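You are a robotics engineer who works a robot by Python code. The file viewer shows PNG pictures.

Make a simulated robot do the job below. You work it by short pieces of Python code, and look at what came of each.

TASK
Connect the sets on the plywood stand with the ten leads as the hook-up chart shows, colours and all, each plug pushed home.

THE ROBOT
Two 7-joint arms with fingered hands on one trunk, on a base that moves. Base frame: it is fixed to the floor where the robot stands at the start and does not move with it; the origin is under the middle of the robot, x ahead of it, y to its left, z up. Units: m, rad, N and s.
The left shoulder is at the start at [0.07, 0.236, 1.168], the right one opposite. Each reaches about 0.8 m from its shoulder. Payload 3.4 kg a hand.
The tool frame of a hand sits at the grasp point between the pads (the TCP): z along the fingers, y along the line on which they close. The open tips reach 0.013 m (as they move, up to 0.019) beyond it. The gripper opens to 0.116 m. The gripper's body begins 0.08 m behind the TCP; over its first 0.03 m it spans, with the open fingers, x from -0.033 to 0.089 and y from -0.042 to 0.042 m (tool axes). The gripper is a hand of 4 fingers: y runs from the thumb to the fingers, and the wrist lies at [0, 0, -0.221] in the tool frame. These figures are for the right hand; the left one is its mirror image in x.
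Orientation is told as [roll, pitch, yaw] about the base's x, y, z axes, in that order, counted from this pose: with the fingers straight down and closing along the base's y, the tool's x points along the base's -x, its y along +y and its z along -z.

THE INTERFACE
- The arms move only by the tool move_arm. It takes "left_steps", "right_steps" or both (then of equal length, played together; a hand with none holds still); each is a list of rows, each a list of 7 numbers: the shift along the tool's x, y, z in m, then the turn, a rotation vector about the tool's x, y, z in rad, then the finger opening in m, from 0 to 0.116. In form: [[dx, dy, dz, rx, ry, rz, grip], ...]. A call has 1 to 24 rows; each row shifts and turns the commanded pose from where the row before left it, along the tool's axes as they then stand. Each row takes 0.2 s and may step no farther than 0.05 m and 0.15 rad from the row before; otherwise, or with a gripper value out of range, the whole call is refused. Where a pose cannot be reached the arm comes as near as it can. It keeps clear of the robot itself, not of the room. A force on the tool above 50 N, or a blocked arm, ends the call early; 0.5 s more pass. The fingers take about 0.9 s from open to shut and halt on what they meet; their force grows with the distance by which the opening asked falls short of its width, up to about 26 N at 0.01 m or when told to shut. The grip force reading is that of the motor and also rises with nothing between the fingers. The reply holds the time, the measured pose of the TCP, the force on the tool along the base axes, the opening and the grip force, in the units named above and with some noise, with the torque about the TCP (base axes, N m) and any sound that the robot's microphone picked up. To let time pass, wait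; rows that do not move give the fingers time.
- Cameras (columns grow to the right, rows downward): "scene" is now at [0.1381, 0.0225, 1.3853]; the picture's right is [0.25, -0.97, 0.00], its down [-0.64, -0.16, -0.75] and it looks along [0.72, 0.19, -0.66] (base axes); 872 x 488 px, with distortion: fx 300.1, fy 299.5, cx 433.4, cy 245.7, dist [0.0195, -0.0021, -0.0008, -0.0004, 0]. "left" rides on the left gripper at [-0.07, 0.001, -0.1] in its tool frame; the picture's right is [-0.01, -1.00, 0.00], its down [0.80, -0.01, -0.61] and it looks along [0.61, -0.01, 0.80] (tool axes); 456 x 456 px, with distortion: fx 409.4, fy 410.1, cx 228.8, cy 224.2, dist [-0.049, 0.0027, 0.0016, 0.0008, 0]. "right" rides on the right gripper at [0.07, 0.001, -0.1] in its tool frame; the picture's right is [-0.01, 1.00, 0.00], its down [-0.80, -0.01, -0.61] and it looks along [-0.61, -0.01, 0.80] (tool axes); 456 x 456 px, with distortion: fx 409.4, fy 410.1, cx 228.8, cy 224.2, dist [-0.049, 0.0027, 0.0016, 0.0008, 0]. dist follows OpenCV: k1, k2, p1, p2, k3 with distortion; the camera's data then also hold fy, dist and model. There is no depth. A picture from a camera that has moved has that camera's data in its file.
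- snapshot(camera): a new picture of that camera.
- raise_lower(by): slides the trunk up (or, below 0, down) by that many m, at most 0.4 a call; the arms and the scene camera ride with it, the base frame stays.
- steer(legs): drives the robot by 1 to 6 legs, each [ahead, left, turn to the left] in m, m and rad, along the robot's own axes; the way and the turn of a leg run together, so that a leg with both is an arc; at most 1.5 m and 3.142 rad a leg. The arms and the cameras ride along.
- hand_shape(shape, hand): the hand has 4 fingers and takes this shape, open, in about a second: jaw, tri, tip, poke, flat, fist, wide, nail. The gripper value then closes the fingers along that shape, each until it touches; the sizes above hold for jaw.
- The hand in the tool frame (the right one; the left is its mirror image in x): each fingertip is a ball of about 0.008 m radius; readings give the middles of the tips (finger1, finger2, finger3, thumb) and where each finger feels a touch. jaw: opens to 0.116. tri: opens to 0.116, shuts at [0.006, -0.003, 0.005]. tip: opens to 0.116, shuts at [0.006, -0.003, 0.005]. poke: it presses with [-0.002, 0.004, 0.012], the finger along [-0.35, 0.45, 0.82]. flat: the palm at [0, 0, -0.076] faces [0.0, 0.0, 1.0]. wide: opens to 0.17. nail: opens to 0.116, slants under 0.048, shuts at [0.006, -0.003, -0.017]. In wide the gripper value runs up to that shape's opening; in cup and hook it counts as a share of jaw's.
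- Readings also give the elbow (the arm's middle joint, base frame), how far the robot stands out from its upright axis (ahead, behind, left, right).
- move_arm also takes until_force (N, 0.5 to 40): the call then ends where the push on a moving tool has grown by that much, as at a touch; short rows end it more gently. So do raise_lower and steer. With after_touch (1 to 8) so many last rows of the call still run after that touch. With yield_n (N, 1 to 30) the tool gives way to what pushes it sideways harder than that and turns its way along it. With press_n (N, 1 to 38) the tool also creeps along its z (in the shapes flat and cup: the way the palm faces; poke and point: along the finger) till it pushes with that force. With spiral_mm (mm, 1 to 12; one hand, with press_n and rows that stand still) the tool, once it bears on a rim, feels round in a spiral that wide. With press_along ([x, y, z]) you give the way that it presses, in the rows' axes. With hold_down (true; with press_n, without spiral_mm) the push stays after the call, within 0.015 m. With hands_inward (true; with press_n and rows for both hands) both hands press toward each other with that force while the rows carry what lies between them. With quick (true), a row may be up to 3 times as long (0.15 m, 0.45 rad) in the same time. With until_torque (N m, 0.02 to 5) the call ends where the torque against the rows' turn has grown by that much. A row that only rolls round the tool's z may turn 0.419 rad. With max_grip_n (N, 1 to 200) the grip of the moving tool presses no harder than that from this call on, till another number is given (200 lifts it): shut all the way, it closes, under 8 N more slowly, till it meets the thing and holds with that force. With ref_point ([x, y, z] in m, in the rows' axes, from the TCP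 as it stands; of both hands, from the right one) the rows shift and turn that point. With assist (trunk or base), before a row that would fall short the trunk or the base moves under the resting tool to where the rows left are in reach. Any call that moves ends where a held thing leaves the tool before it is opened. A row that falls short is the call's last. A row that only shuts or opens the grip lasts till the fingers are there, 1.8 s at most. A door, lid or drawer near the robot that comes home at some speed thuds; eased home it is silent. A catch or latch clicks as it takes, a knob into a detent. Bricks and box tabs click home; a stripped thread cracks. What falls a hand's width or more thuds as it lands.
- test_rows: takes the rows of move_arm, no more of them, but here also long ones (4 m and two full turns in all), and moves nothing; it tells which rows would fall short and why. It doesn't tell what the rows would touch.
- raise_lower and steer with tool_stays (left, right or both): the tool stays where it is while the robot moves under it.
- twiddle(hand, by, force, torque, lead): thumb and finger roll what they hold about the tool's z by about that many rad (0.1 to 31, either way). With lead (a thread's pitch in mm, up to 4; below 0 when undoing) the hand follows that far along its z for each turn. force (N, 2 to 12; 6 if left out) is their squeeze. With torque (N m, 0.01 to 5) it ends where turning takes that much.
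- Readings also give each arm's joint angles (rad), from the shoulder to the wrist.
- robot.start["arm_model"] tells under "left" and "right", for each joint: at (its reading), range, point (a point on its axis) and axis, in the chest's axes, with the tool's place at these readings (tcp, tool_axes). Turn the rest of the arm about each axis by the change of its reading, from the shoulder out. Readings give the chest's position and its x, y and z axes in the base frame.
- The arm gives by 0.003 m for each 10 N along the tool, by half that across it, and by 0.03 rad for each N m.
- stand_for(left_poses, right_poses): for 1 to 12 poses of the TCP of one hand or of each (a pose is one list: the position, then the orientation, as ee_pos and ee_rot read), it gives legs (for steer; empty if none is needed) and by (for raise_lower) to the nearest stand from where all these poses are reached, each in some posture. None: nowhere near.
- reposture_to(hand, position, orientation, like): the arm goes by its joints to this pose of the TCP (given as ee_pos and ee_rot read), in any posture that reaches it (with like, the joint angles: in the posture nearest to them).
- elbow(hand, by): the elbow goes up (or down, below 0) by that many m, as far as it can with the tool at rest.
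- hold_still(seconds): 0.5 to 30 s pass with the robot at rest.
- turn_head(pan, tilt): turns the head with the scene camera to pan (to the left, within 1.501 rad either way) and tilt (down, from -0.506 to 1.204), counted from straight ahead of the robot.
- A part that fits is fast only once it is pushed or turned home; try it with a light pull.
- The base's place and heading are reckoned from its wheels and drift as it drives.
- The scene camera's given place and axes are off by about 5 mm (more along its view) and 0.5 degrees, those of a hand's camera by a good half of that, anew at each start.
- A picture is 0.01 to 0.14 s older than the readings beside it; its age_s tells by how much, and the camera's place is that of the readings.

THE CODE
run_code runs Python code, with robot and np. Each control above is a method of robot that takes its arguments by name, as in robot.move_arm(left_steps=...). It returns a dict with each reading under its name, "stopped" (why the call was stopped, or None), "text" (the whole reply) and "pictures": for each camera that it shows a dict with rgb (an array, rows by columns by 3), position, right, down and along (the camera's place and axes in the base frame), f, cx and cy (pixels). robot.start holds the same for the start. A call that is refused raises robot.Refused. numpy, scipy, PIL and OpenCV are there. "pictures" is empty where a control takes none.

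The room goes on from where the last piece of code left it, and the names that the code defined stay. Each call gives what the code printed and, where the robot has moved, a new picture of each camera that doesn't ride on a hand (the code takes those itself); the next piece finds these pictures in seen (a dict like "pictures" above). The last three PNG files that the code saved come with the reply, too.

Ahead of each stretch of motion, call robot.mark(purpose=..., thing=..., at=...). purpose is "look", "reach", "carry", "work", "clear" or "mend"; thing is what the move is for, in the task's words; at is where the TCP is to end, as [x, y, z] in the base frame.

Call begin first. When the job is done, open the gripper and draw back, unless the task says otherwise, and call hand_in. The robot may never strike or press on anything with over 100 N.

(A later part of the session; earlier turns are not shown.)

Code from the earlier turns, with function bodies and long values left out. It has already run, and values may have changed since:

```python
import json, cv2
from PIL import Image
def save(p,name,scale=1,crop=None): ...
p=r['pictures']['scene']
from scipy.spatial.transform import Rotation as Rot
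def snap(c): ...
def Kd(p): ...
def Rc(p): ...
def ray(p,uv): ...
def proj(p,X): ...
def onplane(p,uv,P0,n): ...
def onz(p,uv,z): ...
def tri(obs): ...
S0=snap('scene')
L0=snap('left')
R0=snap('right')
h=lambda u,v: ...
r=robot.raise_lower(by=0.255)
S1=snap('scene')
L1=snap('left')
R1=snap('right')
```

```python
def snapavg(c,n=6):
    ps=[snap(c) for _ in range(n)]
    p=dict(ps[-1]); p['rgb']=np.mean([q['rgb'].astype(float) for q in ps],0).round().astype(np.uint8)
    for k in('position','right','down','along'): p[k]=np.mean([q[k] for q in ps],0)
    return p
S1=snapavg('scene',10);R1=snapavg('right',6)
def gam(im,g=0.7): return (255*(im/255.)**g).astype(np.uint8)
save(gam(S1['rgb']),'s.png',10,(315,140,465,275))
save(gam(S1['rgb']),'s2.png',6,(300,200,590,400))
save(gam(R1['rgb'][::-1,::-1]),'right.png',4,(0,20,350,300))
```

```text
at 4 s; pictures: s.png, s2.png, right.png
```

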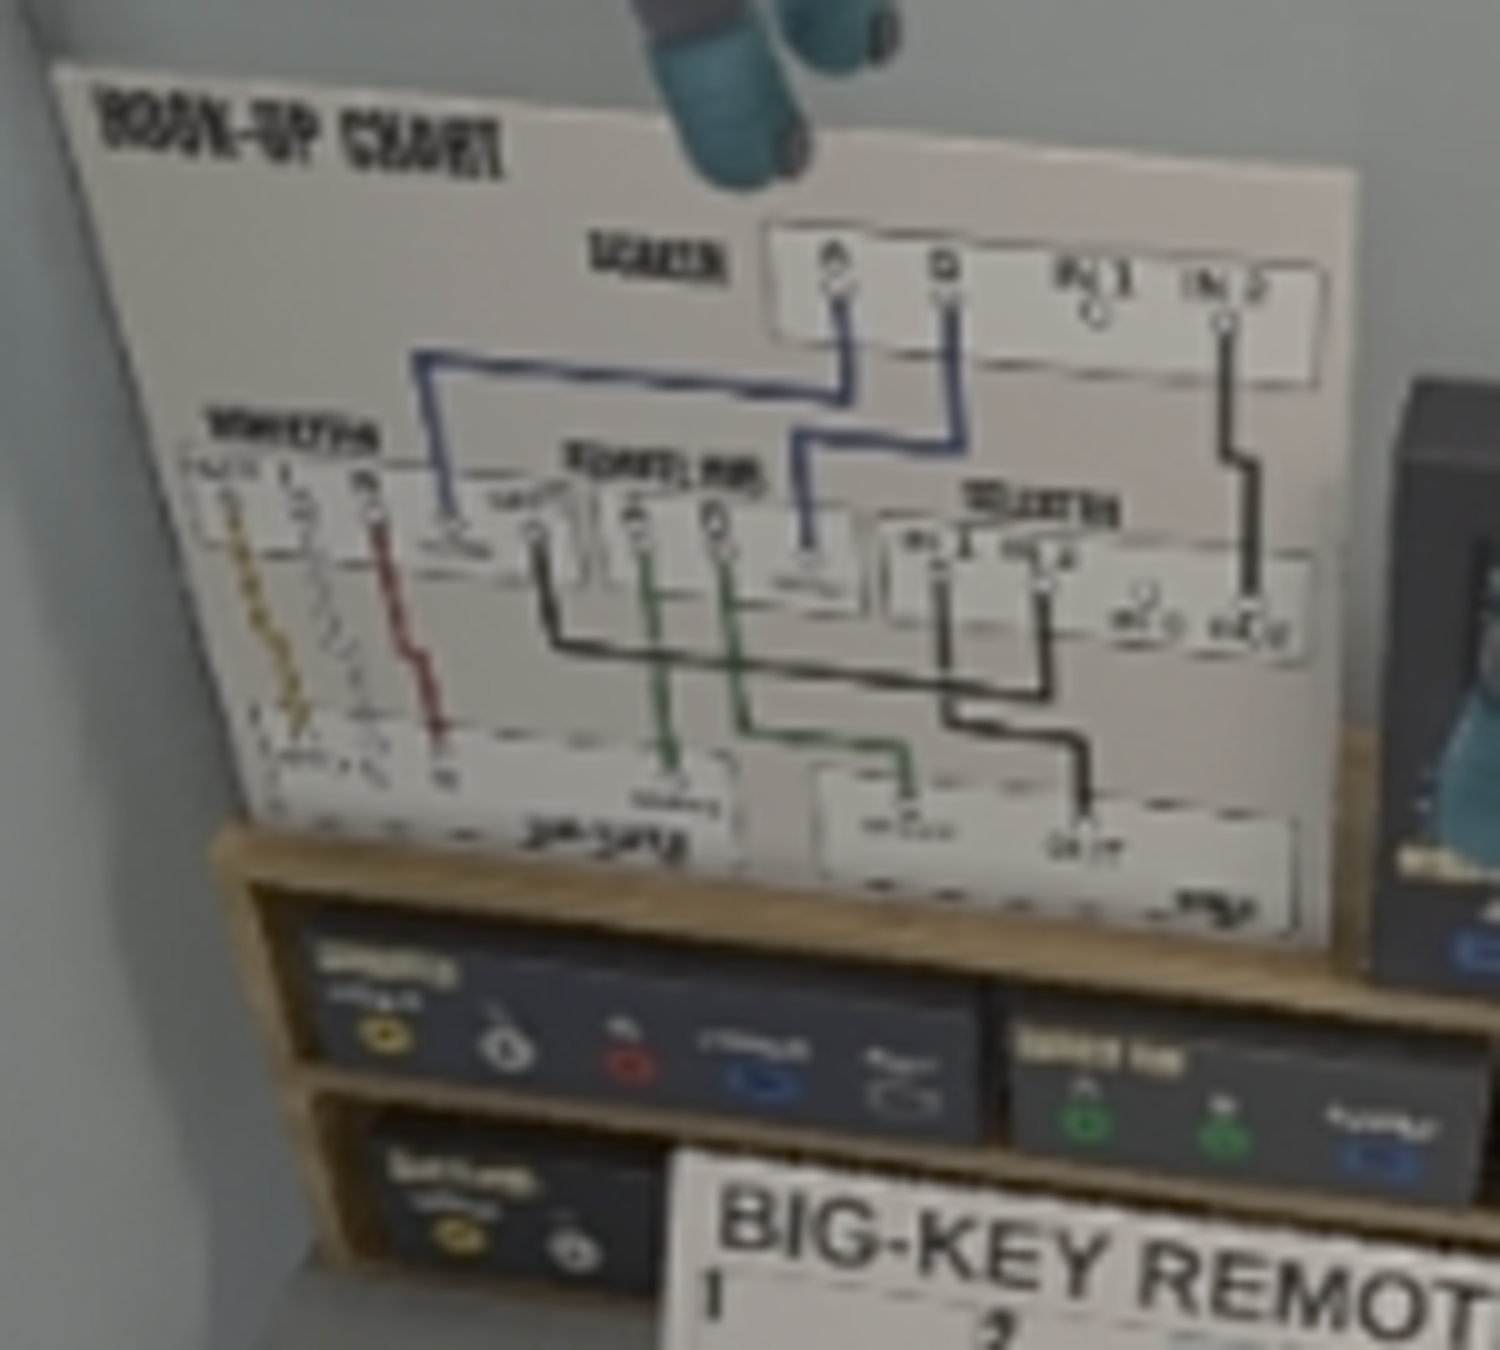

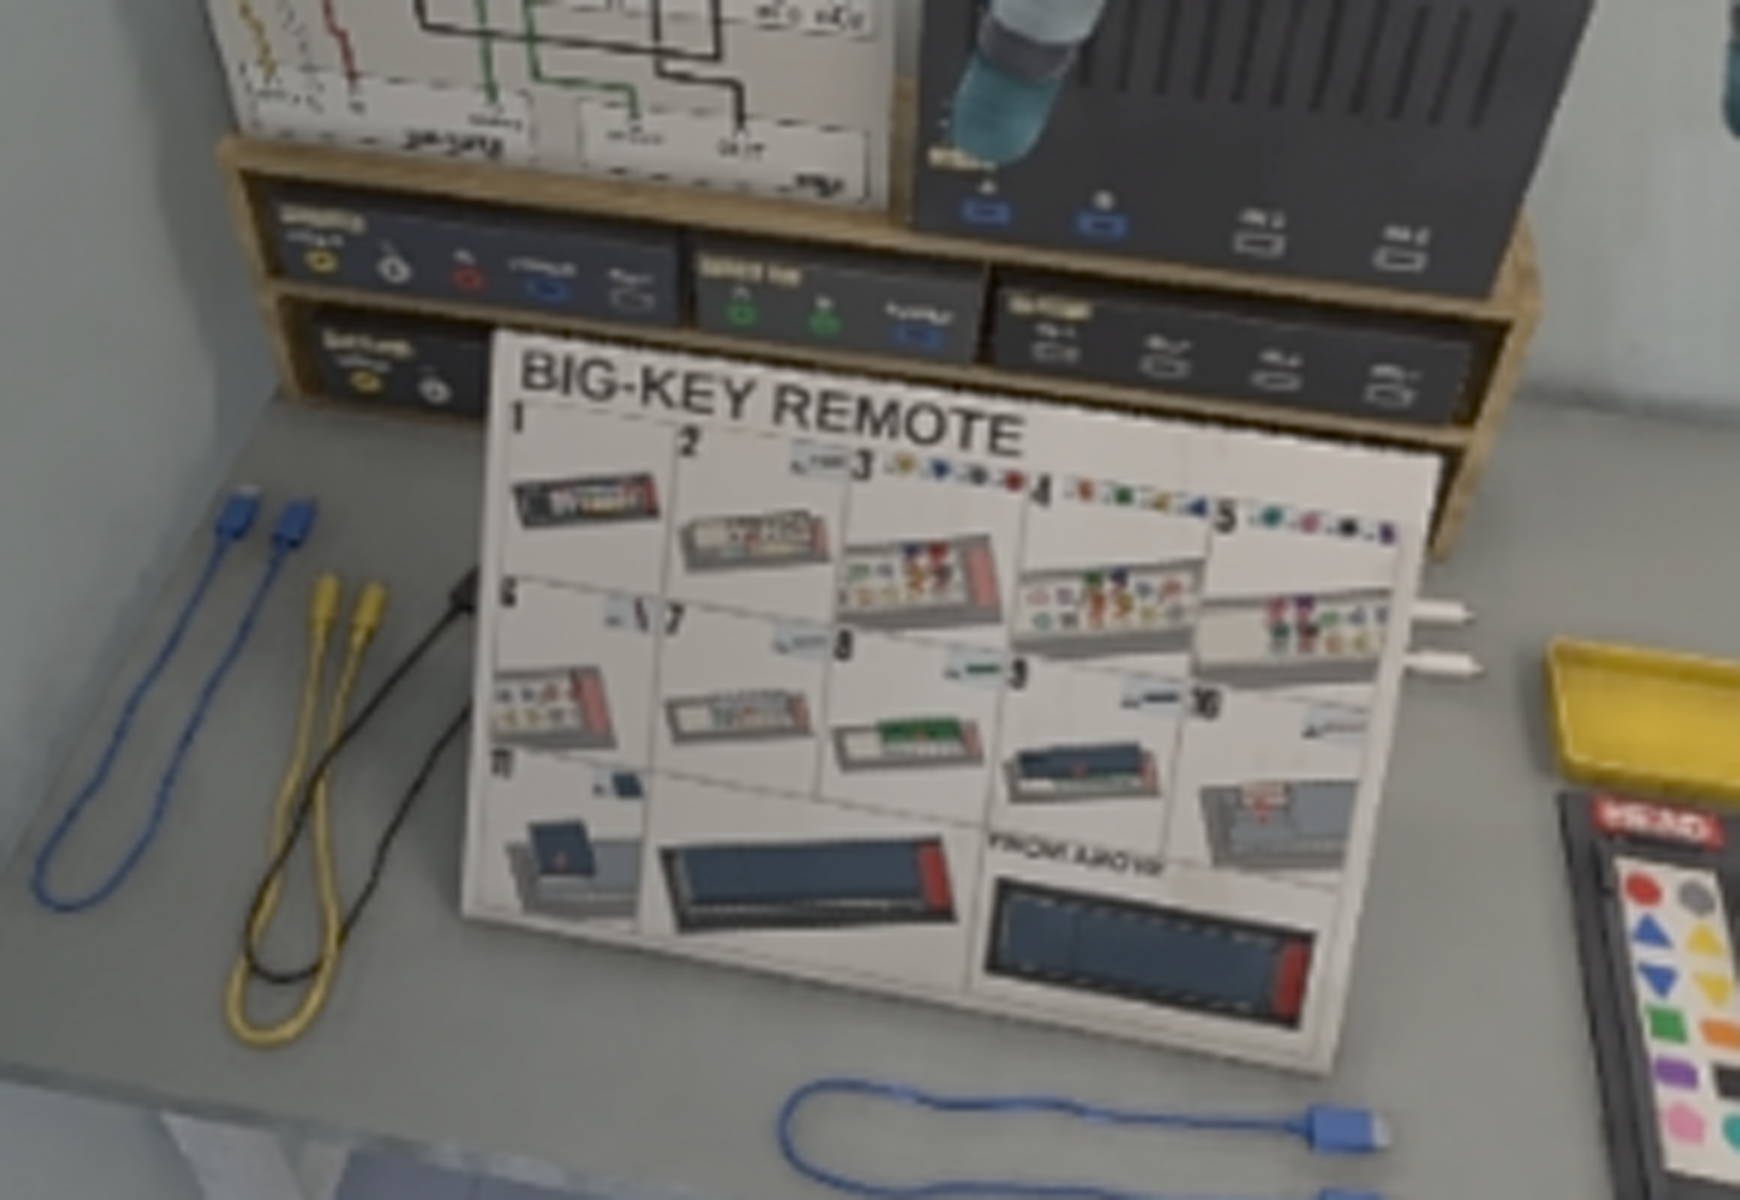

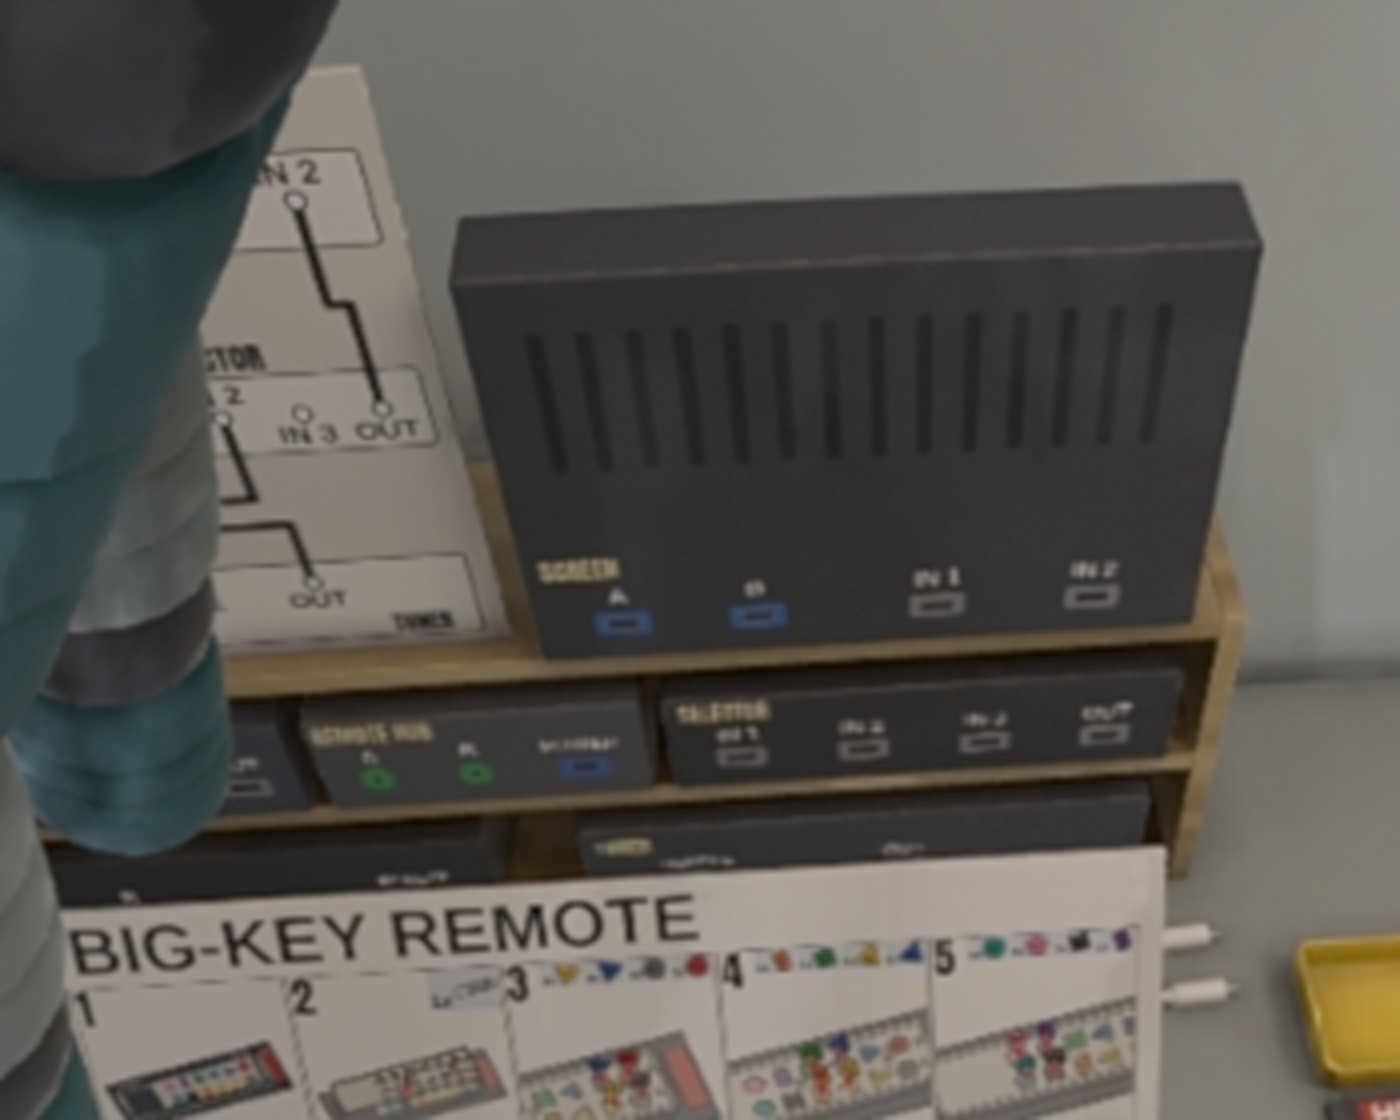

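```python
def c2(u,v,s,x0,y0): return ((u+.5)/s-.5+x0,(v+.5)/s-.5+y0)
s2=lambda u,v:c2(u,v,6,300,200)
def r1(u,v):
    a=c2(u,v,4,0,20); return (455-a[0],455-a[1])
s0=lambda u,v:c2(u,v,5,260,20)
pts={'scrA':[(S1,s2(987,211)),(R1,r1(622,623)),(S0,s0(1053,697)),(R0,h(654,838))],
'scrB':[(S1,s2(1102,224)),(R1,r1(758,615)),(R0,h(560,842))],
'scrIN1':[(S1,s2(1259,243)),(R1,r1(937,605)),(S0,s0(1335,721)),(R0,h(437,847))],
'scrIN2':[(S1,s2(1400,260)),(R1,r1(1091,597)),(S0,s0(1481,735)),(R0,h(332,850))],
'selIN1':[(S1,s2(1056,352)),(R1,r1(741,757))],
'selIN2':[(S1,s2(1166,366)),(R1,r1(863,750))],
'selOUT':[(S1,s2(1390,394)),(R1,r1(1104,736))],
'hubA':[(S1,s2(742,313)),(R1,r1(378,779))],
'hubB':[(S1,s2(824,323)),(R1,r1(476,773))],
'hubP':[(S1,s2(919,335)),(R1,r1(585,766))],
'cvV':[(S1,s2(321,261)),(S0,s0(388,796))],
'cvL':[(S1,s2(395,270)),(S0,s0(460,802))],
'dpV':[(S1,s2(366,381)),(S0,s0(438,938))],
'dpL':[(S1,s2(434,390)),(S0,s0(506,945))],
'bTL':[(S1,s2(494,332)),(S0,s0(545,760))],
'bTR':[(S1,s2(1441,457)),(S0,s0(1551,855)),(R0,h(268,749)),(R1,h(331,447))],
'bBL':[(S1,s2(462,916)),(S0,s0(518,1397)),(R1,h(812,106))],
'bBR':[(S1,s2(1331,1073)),(S0,s0(1419,1539)),(R0,h(293,255)),(R1,h(339,139))],
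'standTL':[(S1,s2(220,148)),(S0,s0(281,668))],
'standBL':[(S1,s2(287,402)),(S0,s0(360,968))],
'chartTR':[(S1,h(901,314)),(S0,h(910,84))],
'chartTL':[(S1,h(640,293)),(S0,h(580,72))],
'tableFL':[(S1,h(572,748)),(S0,h(497,648)),(L0,h(8,152)),(L1,h(133,60))],
'white1':[(S1,s2(1475,616)),(S0,s0(1538,1138)),(R1,r1(1222,935)),(R0,h(255,573))],
'white2':[(S1,s2(1484,670)),(S0,s0(1553,1185)),(R1,r1(1238,988)),(R0,h(243,542))],
'blueL1':[(S1,s2(240,514)),(S0,s0(311,1058))],
'blueF1':[(S1,h(1049,776)),(S0,h(1093,676)),(R0,h(277,220)),(R1,h(329,112))],
}
P={}
for k,o in pts.items():
    X,e=tri(o);P[k]=X;print(k,X,np.array(e).ravel())
for n,uv in [('tableBackL',h(692,535)),('back',h(1400,572)),('back2',h(1130,535)),('frontR',h(1600,955)),('front',h(1000,838))]: print(n,onz(S1,uv,.812))
```

```text
scrA [0.8663 0.1094 1.0366] [-0.1  1.   0.6  1.3  0.5  0.8  0.9  2. ]
scrB [0.8758 0.0489 1.0319] [0.3 1.1 0.3 1.5 0.6 0.6]
scrIN1 [ 0.8767 -0.0315  1.0358] [0.4 0.9 0.6 1.2 0.4 0.6 1.4 1.7]
scrIN2 [ 0.882  -0.1018  1.0348] [0.5 1.  0.5 1.  0.3 0.3 1.3 1.3]
selIN1 [0.842  0.0612 0.9704] [0.6 0.4 1.1 0.5]
selIN2 [0.8413 0.0036 0.9751] [0.6 0.3 1.  0.4]
selOUT [ 0.841  -0.1085  0.9835] [0.6 0.1 0.9 0.1]
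hubA [0.8409 0.2352 0.9587] [0.6 0.7 1.3 1. ]
hubB [0.8433 0.1887 0.9598] [0.6 0.7 1.4 0.9]
hubP [0.843  0.1357 0.964 ] [0.6 0.5 1.2 0.7]
cvV [0.8445 0.4973 0.94  ] [-0.3  0.1  0.3 -0.1]
cvL [0.8459 0.4509 0.9419] [-0.3  0.1  0.4 -0.1]
dpV [0.8508 0.4898 0.8359] [-0.3  0.1  0.3 -0.1]
dpL [0.8546 0.445  0.8355] [-0.1  0.   0.2 -0. ]
bTL [0.692  0.3122 1.0655] [-0.1  0.   0.1 -0. ]
bTR [ 0.7144 -0.1128  1.0664] [0.3 1.2 0.2 0.3 1.5 2.2 0.  0.9]
bBL [0.5337 0.2951 0.8168] [ 0.2  1.1  0.3 -0.4  1.   0.9]
bBR [ 0.5592 -0.1196  0.8166] [ 0.5  1.6  1.  -0.3  1.3  2.   1.2  0.2]
standTL [0.8454 0.5461 1.0137] [-0.4  0.1  0.5 -0.1]
standBL [0.8485 0.5506 0.8034] [-0.5  0.2  0.6 -0.1]
chartTR [0.885  0.1671 1.2839] [-0. -0.  0.  0.]
chartTL [0.8545 0.5363 1.2851] [-0.3  0.   0.4 -0. ]
tableFL [0.4157 0.5191 0.8064] [ 0.1  1.5  0.9 -1.1 -2.6  0.7  0.3 -0.5]
white1 [ 0.8412 -0.1882  0.8206] [0.3 1.3 0.9 0.2 1.1 0.7 1.1 1.6]
white2 [ 0.8101 -0.1943  0.8148] [0.6 1.1 0.5 0.  0.9 0.4 1.  1.3]
blueL1 [0.7563 0.5354 0.8013] [-0.3  0.1  0.4 -0.1]
blueF1 [ 0.5367 -0.127   0.8139] [ 0.   1.6  1.7 -0.3  1.5  1.9  1.1  0.3]
tableBackL [0.8376 0.5481 0.812 ]
back [ 1.0672 -0.7204  0.812 ]
back2 [ 1.0454 -0.2646  0.812 ]
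frontR [ 0.499  -0.7115  0.812 ]
front [ 0.4486 -0.0697  0.812 ]
at 4 s; pictures: none, as the robot has not moved
```

```python
robot.mark(purpose='look',thing='leads on the right part of the table',at=[0.411,-0.014,1.455])
r=robot.turn_head(pan=-0.75,tilt=0.85)
S2=snapavg('scene',6)
save(gam(S2['rgb']),'s.png',2)
for n,a,b in [('legL foot',h(697,828),h(717,866)),('legR foot',h(1187,930),h(1147,960)),('legL top',h(625,682),h(672,775))]:
    print(n,tri([(S0,a),(S1,b)]),onz(S0,a,0),onz(S1,b,0))
for n,uv in [('base front',h(600,88)),('base L',h(468,200)),('base R',h(732,190)),('curb1',h(393,52)),('curb2',h(465,450)),('curb3',h(520,790)),('curbout',h(298,72))]:
    print(n,onz(L1,uv,0),onz(L1,uv,.15),onz(L1,uv,.3))
print(tri([(L0,h(542,224)),(L1,h(529,163))]),tri([(L0,h(545,352)),(L1,h(532,278))]),tri([(L0,h(685,352)),(L1,h(654,278))]))
```

```text
legL foot (array([ 0.5367,  0.5131, -0.0646]), [array([ 0.3, -0.3]), array([-0.3,  0.2])]) [0.5176 0.4922 0.    ] [0.5229 0.4935 0.    ]
legR foot (array([ 0.6038, -0.5057, -0.0506]), [array([-0.2, -0.2]), array([0.1, 0.2])]) [ 0.5868 -0.4876  0.    ] [ 0.5905 -0.4893  0.    ]
legL top (array([0.4408, 0.396 , 0.7409]), [array([ 0.4, -0.2]), array([-0.3,  0.2])]) [0.7873 0.8266 0.    ] [0.691  0.7027 0.    ]
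base front [ 0.2004 -0.0284  0.    ] [ 0.2362 -0.003   0.15  ] [0.272  0.0224 0.3   ]
base L [-0.0141  0.2089  0.    ] [0.0422 0.2116 0.15  ] [0.0985 0.2144 0.3   ]
base R [ 0.0141 -0.3099  0.    ] [ 0.0677 -0.2577  0.15  ] [ 0.1213 -0.2055  0.3   ]
curb1 [0.2577 0.3475 0.    ] [0.2881 0.337  0.15  ] [0.3184 0.3265 0.3   ]
curb2 [-0.6359  0.2051  0.    ] [-0.5203  0.2082  0.15  ] [-0.4047  0.2113  0.3   ]
curb3 [-2.1753 -0.0167  0.    ] [-1.9128  0.0076  0.15  ] [-1.6503  0.0318  0.3   ]
curbout [0.2233 0.5205 0.    ] [0.2569 0.4935 0.15  ] [0.2906 0.4665 0.3   ]
(array([0.1331, 0.1129, 0.2209]), [array([-0.1,  0. ]), array([ 0.1, -0. ])]) (array([-0.0742,  0.0943,  0.2208]), [array([-0.3,  0.1]), array([ 0.3, -0. ])]) (array([-0.0726, -0.1254,  0.2186]), [array([ 0.1, -0. ]), array([-0.1,  0. ])])
at 5 s; pictures: scene, s.png
```

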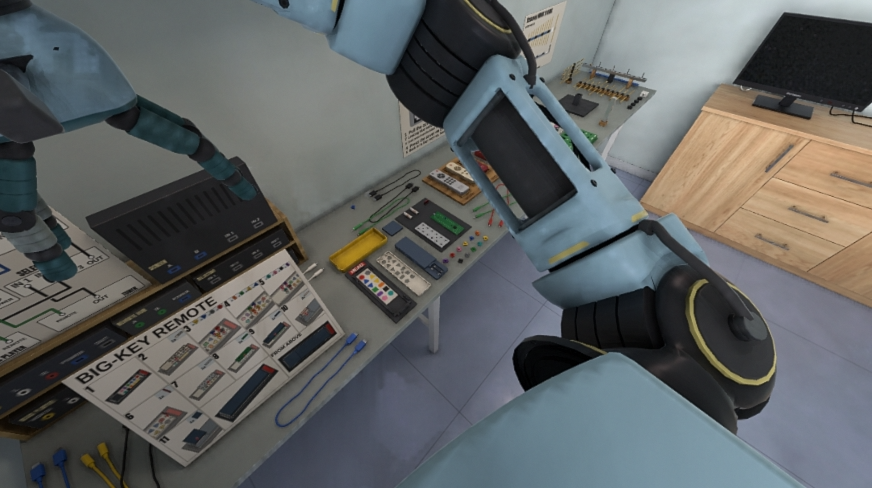

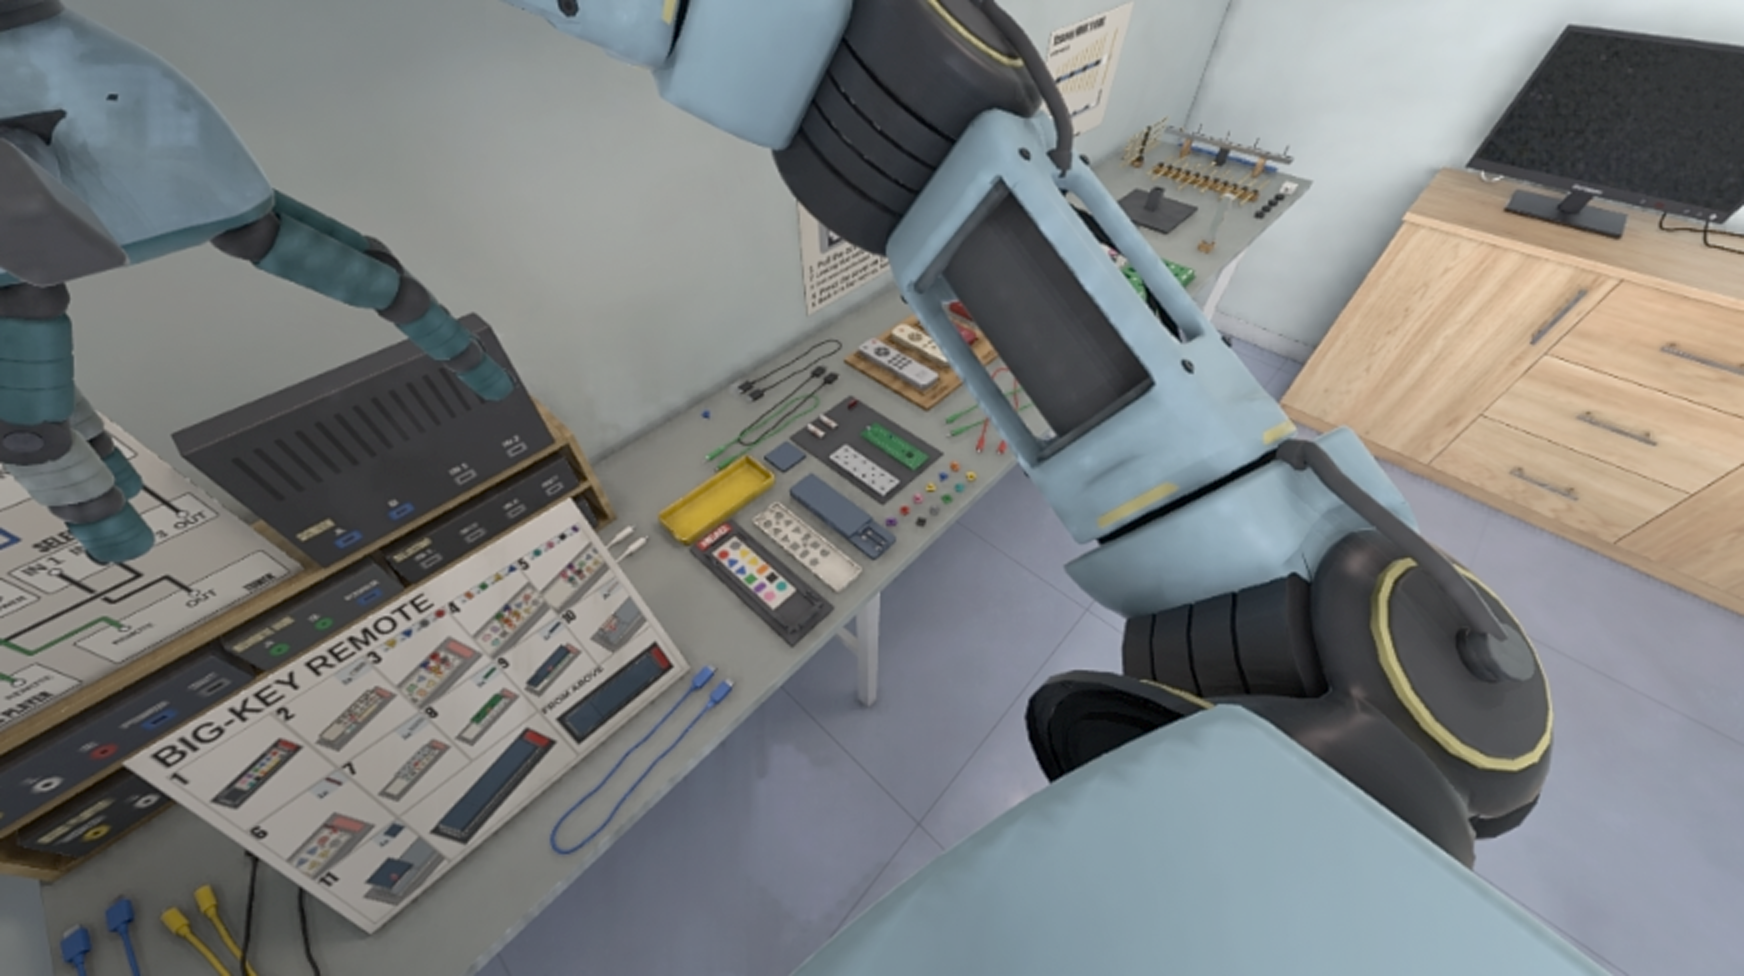

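```python
from scipy.optimize import least_squares
AM=robot.start['arm_model']; RZ0=np.diag([-1.,1,-1])
def rv(v): return Rot.from_rotvec(v).as_matrix()
def Rz(a): return rv([0,0,a])
def Ry(a): return rv([0,a,0])
def Rx(a): return rv([a,0,0])
def e2R(e): return Rot.from_euler('xyz',e).as_matrix()@RZ0
def R2e(R): return Rot.from_matrix(R@RZ0).as_euler('xyz')
def rod(a,t):
    K=np.array([[0,-a[2],a[1]],[a[2],0,-a[0]],[-a[1],a[0],0]]);return np.eye(3)+np.sin(t)*K+(1-np.cos(t))*K@K
_M={}
for hd in AM:
    m=AM[hd];ax=np.array(m['axis']);ax/=np.linalg.norm(ax,axis=1)[:,None]
    U,_,V=np.linalg.svd(np.array(m['tool_axes']).T)
    _M[hd]=(np.array(m['at']),np.array(m['point']),ax,np.array(m['tcp']),U@V,np.array(m['range']))
def fk(hd,q,full=False):
    at,pt,ax,tcp,TA,rg=_M[hd];R=np.eye(3);t=np.zeros(3);ps=[];As=[]
    for i in range(7):
        ps.append(R@pt[i]+t);As.append(R@ax[i])
        Ri=rod(ax[i],q[i]-at[i]);t=t+R@(pt[i]-Ri@pt[i]);R=R@Ri
    p=R@tcp+t
    return (p,R@TA,np.array(ps),np.array(As)) if full else (p,R@TA)
def ik(hd,p,R,q0,it=60,qref=None):
    rg=_M[hd][5];q=np.array(q0,float)
    for k in range(it):
        pp,RR,ps,As=fk(hd,q,True)
        e=np.r_[p-pp,0.3*Rot.from_matrix(R@RR.T).as_rotvec()]
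        if np.linalg.norm(e)<2e-4 and (qref is None or k>8): break
        J=np.vstack([np.cross(As,pp-ps).T,0.3*As.T])
        for _ in range(3):
            Jp=J.T@np.linalg.inv(J@J.T+1e-4*np.eye(6));dq=Jp@e
            if qref is not None and k<it-10: dq+=(np.eye(7)-Jp@J)@(0.2*(qref-q))*(np.abs(J).sum(0)>0)
            bad=((q<=rg[:,0]+1e-6)&(dq<0))|((q>=rg[:,1]-1e-6)&(dq>0))
            if not bad.any():break
            J[:,bad]=0
        dq*=min(1,0.4/(np.abs(dq).max()+1e-9));q=np.clip(q+dq,rg[:,0],rg[:,1])
    return q,np.linalg.norm(e)
ST={}
def upd(r):
    for k,v in r.items():
        if k not in('pictures',): ST[k]=v
    return r
upd(robot.start);upd(r)
def pose(hd): return np.array(ST[hd+'_ee_pos']),e2R(ST[hd+'_ee_rot'])
def chest(): return np.array(ST['chest position']),np.array(ST['chest axes']).T
for hd in('left','right'):
    c,C=chest();p,R,ps,_=fk(hd,ST[hd+'_joint angles'],True);print(c+C@p,pose(hd)[0],c+C@ps[3],ST[hd+'_elbow'],np.linalg.norm(ps[3]-ps[1]),np.linalg.norm(ps[5]-ps[3]))
    p,R,ps,As=fk(hd,np.zeros(7),True);print(ps,As,p,R)
# grasp orientation: plug axis heading psi, hand leaning back by th, roll about plug axis
def Rg(hd,psi,th,roll=0,pitch=0):
    R=Rz(psi)@Ry(pitch)@Rx(roll)@Ry(-th)@RZ0
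    return R if hd=='right' else R@Rz(np.pi)
print(Rg('right',0,.5),Rg('left',0,.5))
print(r['text'])
```

```text
[0.5018 0.2357 1.4746] [0.5059 0.2355 1.4728] [0.2678 0.3731 1.5567] [0.2712, 0.3732, 1.5556] 0.2749421937717916 0.30488182774973205
[[ 0.0665  0.1683  0.0004]
 [ 0.0665  0.2352  0.0004]
 [ 0.0668  0.2352 -0.0816]
 [ 0.096   0.2353 -0.2729]
 [ 0.0676  0.2354 -0.3702]
 [ 0.0683  0.2355 -0.5766]
 [ 0.0684  0.2356 -0.6316]] [[ 0.     -1.     -0.0007]
 [ 1.     -0.      0.0031]
 [-0.0031 -0.0006  1.    ]
 [-0.     -1.     -0.0006]
 [-0.0032 -0.0006  1.    ]
 [ 0.     -1.     -0.0006]
 [-0.0033 -0.0006  1.    ]] [ 0.0689  0.2357 -0.798 ] [[-0.0001  1.      0.0033]
 [ 1.      0.0001  0.0006]
 [ 0.0006  0.0033 -1.    ]]
[ 0.4078 -0.0144  1.4566] [ 0.4117 -0.0131  1.4568] [ 0.3173 -0.2702  1.5399] [0.3131, -0.27, 1.5396] 0.274999588920224 0.3048797046389267
[[ 0.0665 -0.1701  0.0002]
 [ 0.0665 -0.237   0.0002]
 [ 0.0667 -0.237  -0.0818]
 [ 0.096  -0.2368 -0.2732]
 [ 0.0677 -0.2368 -0.3705]
 [ 0.0684 -0.2367 -0.5768]
 [ 0.0686 -0.2365 -0.6318]] [[ 0.     -1.     -0.0007]
 [-1.      0.0001 -0.0031]
 [ 0.003   0.0007 -1.    ]
 [-0.0001 -1.     -0.0007]
 [ 0.0031  0.0007 -1.    ]
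 [-0.     -1.     -0.0008]
 [ 0.0031  0.0008 -1.    ]] [ 0.0691 -0.2364 -0.7983] [[ 0.      1.      0.0031]
 [ 1.     -0.      0.0008]
 [ 0.0008  0.0031 -1.    ]]
[[-0.8776  0.      0.4794]
 [ 0.      1.      0.    ]
 [-0.4794  0.     -0.8776]] [[ 0.8776  0.      0.4794]
 [ 0.     -1.      0.    ]
 [ 0.4794  0.     -0.8776]]
t: 5.4
left_ee_pos: [0.5059, 0.2355, 1.4728]
left_ee_rot: [-0.002, 0.002, 0.001]
left_wrist_force: [0.5, -0.1, 0.1]
left_wrist_torque: [0.01, -0.04, -0.02]
left_finger_gap: 0.116
left_gripper_force: 0.1
left_shape: jaw
left_fingertips: [[-0.0194, 0.0666, 0.005], [0.0189, 0.0657, 0.0048], [0.0192, -0.0657, 0.0049], [-0.0197, -0.0667, 0.0048]]
left_joint angles: [2.178, 0.627, -1.641, 1.19, -1.201, 2.012, -0.941]
left_elbow: [0.2712, 0.3732, 1.5556]
right_ee_pos: [0.4117, -0.0131, 1.4568]
right_ee_rot: [-0.002, 0.002, 0.0]
right_wrist_force: [-0.5, 0.0, -0.7]
right_wrist_torque: [-0.05, 0.0, -0.02]
right_finger_gap: 0.1159
right_gripper_force: 0.1
right_shape: jaw
right_fingertips: [[0.019, 0.0653, 0.0052], [-0.0196, 0.0662, 0.005], [-0.0194, -0.0656, 0.0053], [0.0195, -0.0663, 0.0048]]
right_joint angles: [1.984, 0.223, -1.26, 1.405, 1.939, -2.011, -0.243]
right_elbow: [0.3131, -0.27, 1.5396]
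trunk travel left (down, up): [-0.93, 0.01]
robot x, y, heading: [0.0038, -0.0009, 0.003]
stands out: [0.601, 0.263, 0.44, 0.339]
chest position: [0.0045, 0.0006, 1.4223]
chest axes: [[1.0, 0.0, -0.0031], [0.0, 1.0, -0.0007], [0.0031, 0.0007, 1.0]]
head pan, tilt: [-0.75, 0.85]
at 5 s; pictures: none, as the robot has not moved
```

```python
from scipy.interpolate import PchipInterpolator
GR={'left':.116,'right':.116}
def mkpath(hd,wps,start=None):
    p0,R0_=start if start is not None else pose(hd)
    ps=[p0];Rs=[R0_];gs=[GR[hd]]
    for w in wps:
        ps.append(np.array(w[0],float) if w[0] is not None else ps[-1]);Rs.append(w[1] if w[1] is not None else Rs[-1]);gs.append(w[2] if len(w)>2 and w[2] is not None else gs[-1])
    return ps,Rs,gs
def seglen(path,vs,ws):
    ps,Rs,gs=path
    return np.array([max(np.linalg.norm(ps[i+1]-ps[i])/vs,Rot.from_matrix(Rs[i].T@Rs[i+1]).magnitude()/ws,.3) for i in range(len(ps)-1)])
def sample(path,T,s):
    ps,Rs,gs=path
    f=PchipInterpolator(T,np.array(ps)) if len(T)>2 else (lambda t: ps[0]+(ps[1]-ps[0])*t/T[1])
    out=[]
    for t in s:
        i=min(np.searchsorted(T,t,side='right')-1,len(T)-2);a=(t-T[i])/(T[i+1]-T[i])
        out.append((np.array(f(t)),Rs[i]@rv(a*Rot.from_matrix(Rs[i].T@Rs[i+1]).as_rotvec()),gs[i]+a*(gs[i+1]-gs[i])))
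    return out
def torows(S):
    return [list(map(float,np.r_[a[1].T@(b[0]-a[0]),Rot.from_matrix(a[1].T@b[1]).as_rotvec(),min(max(b[2],0),.116)])) for a,b in zip(S[:-1],S[1:])]
def plan(left=None,right=None,vs=.04,ws=.12,starts={}):
    W={k:v for k,v in(('left',left),('right',right)) if v}
    paths={k:mkpath(k,v,starts.get(k)) for k,v in W.items()}
    Ls={k:seglen(p,vs,ws) for k,p in paths.items()}
    if len(W)==2 and len(left)==len(right):
        m=np.maximum(Ls['left'],Ls['right']);Ls={'left':m,'right':m}
    n=int(np.ceil(max(l.sum() for l in Ls.values())))+1
    while True:
        w=np.ones(n)
        if n>=4: w[0]=w[-1]=.5
        u=np.r_[0,np.cumsum(w)]/w.sum();SS={};rows={}
        for k in W:
            T=np.r_[0,np.cumsum(Ls[k])];SS[k]=sample(paths[k],T,u*T[-1]);rows[k]=torows(SS[k])
        if all(np.linalg.norm(x[:3])<min(.049,vs*1.25) and np.linalg.norm(x[3:6])<.148 for k in W for x in rows[k]):break
        n+=1
    return rows,SS
def brief(r):
    s='t=%.1f stopped=%s'%(r['t'],r['stopped'])
    for hd in('left','right'):
        s+='\n %s p=%s e=%s F=%s gap=%.4f gf=%.1f elb=%s q=%s'%(hd[0],r[hd+'_ee_pos'],r[hd+'_ee_rot'],r[hd+'_wrist_force'],r[hd+'_finger_gap'],r[hd+'_gripper_force'],r[hd+'_elbow'],np.round(r[hd+'_joint angles'],2).tolist())
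    known=('t:','left_','right_','trunk travel','robot x','stands out','chest','head pan')
    ex=[l for l in r['text'].split('\n') if not l.startswith(known) or 'touch' in l or 'mean' in l]
    if ex: s+='\n  >> '+' | '.join(ex)
    print(s)
def run(rows,quiet=False,**kw):
    n=len(next(iter(rows.values())));k=int(np.ceil(n/24));b=np.linspace(0,n,k+1).round().astype(int)
    for i in range(k):
        r=upd(robot.move_arm(**{hd+'_steps':rw[b[i]:b[i+1]] for hd,rw in rows.items()},**kw))
        for hd in rows: GR[hd]=rows[hd][b[i+1]-1][6]
        if r['stopped']: break
    if not quiet or r['stopped']: brief(r)
    return r
def go(left=None,right=None,vs=.04,ws=.12,quiet=False,**kw):
    rows,SS=plan(left,right,vs,ws);return run(rows,quiet,**kw)
def test(left=None,right=None,vs=.04,ws=.12):
    rows,SS=plan(left,right,vs,ws)
    n=len(next(iter(rows.values())))
    if n>24:
        idx=np.linspace(0,n,25).round().astype(int);rows={k:torows([S[i] for i in idx]) for k,S in SS.items()}
    r=robot.test_rows(**{hd+'_steps':rw for hd,rw in rows.items()});print(n,'rows:',r['text']);return r
def drive(x,y,hdg,via=(),**kw):
    cx,cy,ch=ST['robot x, y, heading'];legs=[]
    for (X,Y,H) in list(via)+[(x,y,hdg)]:
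        d=Rz(-ch)[:2,:2]@np.array([X-cx,Y-cy]);t=H-ch
        if abs(t)>1e-3:
            V=np.array([[np.sin(t),-(1-np.cos(t))],[1-np.cos(t),np.sin(t)]])/t;d=np.linalg.solve(V,d)
        legs.append([float(d[0]),float(d[1]),float(t)]);cx,cy,ch=X,Y,H
    r=upd(robot.steer(legs=legs,**kw));print('base',r['robot x, y, heading'],r['stopped']);return r
D=np.radians
robot.mark(purpose='look',thing='gap between the remote board and the plywood stand',at=[0.755,-0.305,1.03])
r=drive(0.24,-0.12,0.0)
test(right=[([0.70,-0.30,1.30],Rg('right',D(45),D(15))),([0.755,-0.305,1.03],Rg('right',D(95),D(30)))])
```

```text
base [0.2387, -0.1177, 0.005] None
16 rows: every row is in reach
right fingertips at the last pose, as now bent (base frame): [[0.69, -0.327, 1.017], [0.687, -0.294, 1.036], [0.818, -0.282, 1.036], [0.821, -0.315, 1.017]]
at 8 s; pictures: scene
```

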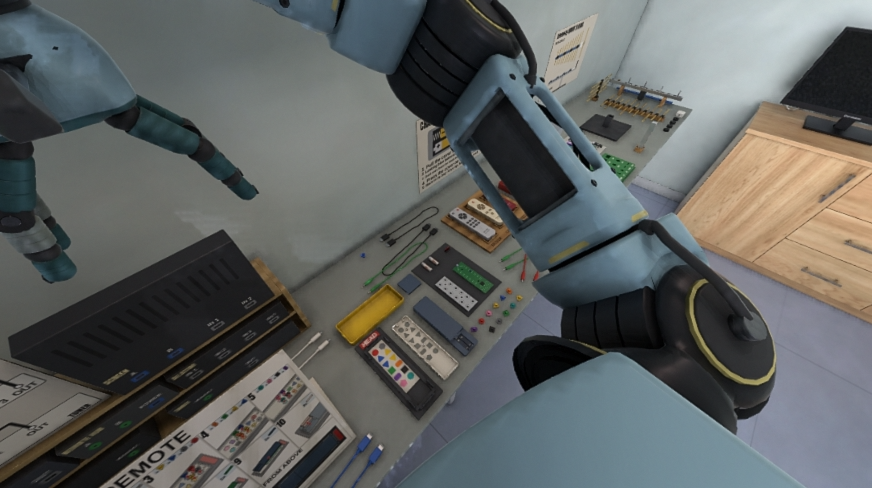

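```python
S3=snapavg('scene',4);L3=snapavg('left',3);R3=snapavg('right',4)
r=go(right=[([0.70,-0.28,1.30],Rg('right',D(40),D(15))),([0.755,-0.305,1.03],Rg('right',D(95),D(30)))])
upd(robot.turn_head(pan=0.25,tilt=0.95))
S4=snapavg('scene',6);R4=snapavg('right',6)
save(gam(S4['rgb']),'s.png',2);save(gam(R4['rgb'][::-1,::-1]),'right.png',3);save(gam(L3['rgb']),'left.png',2)
```

```text
t=12.9 stopped=None
 l p=[0.7433, 0.1206, 1.4735] e=[-0.002, 0.003, 0.006] F=[-0.1, 0.2, -0.7] gap=0.1160 gf=0.1 elb=[0.5045, 0.2572, 1.5594] q=[2.18, 0.63, -1.64, 1.2, -1.2, 2.01, -0.94]
 r p=[0.7547, -0.3066, 1.0308] e=[0.004, -0.524, 1.656] F=[0.1, -0.3, 0.3] gap=0.1159 gf=0.0 elb=[0.4973, -0.529, 1.327] q=[1.08, 0.8, -1.44, 1.28, 1.85, -1.09, -2.95]
  >> right joints allow a turn about the tool's z of: [6.283, 0.0]
at 15 s; pictures: scene, s.png, right.png, left.png
```

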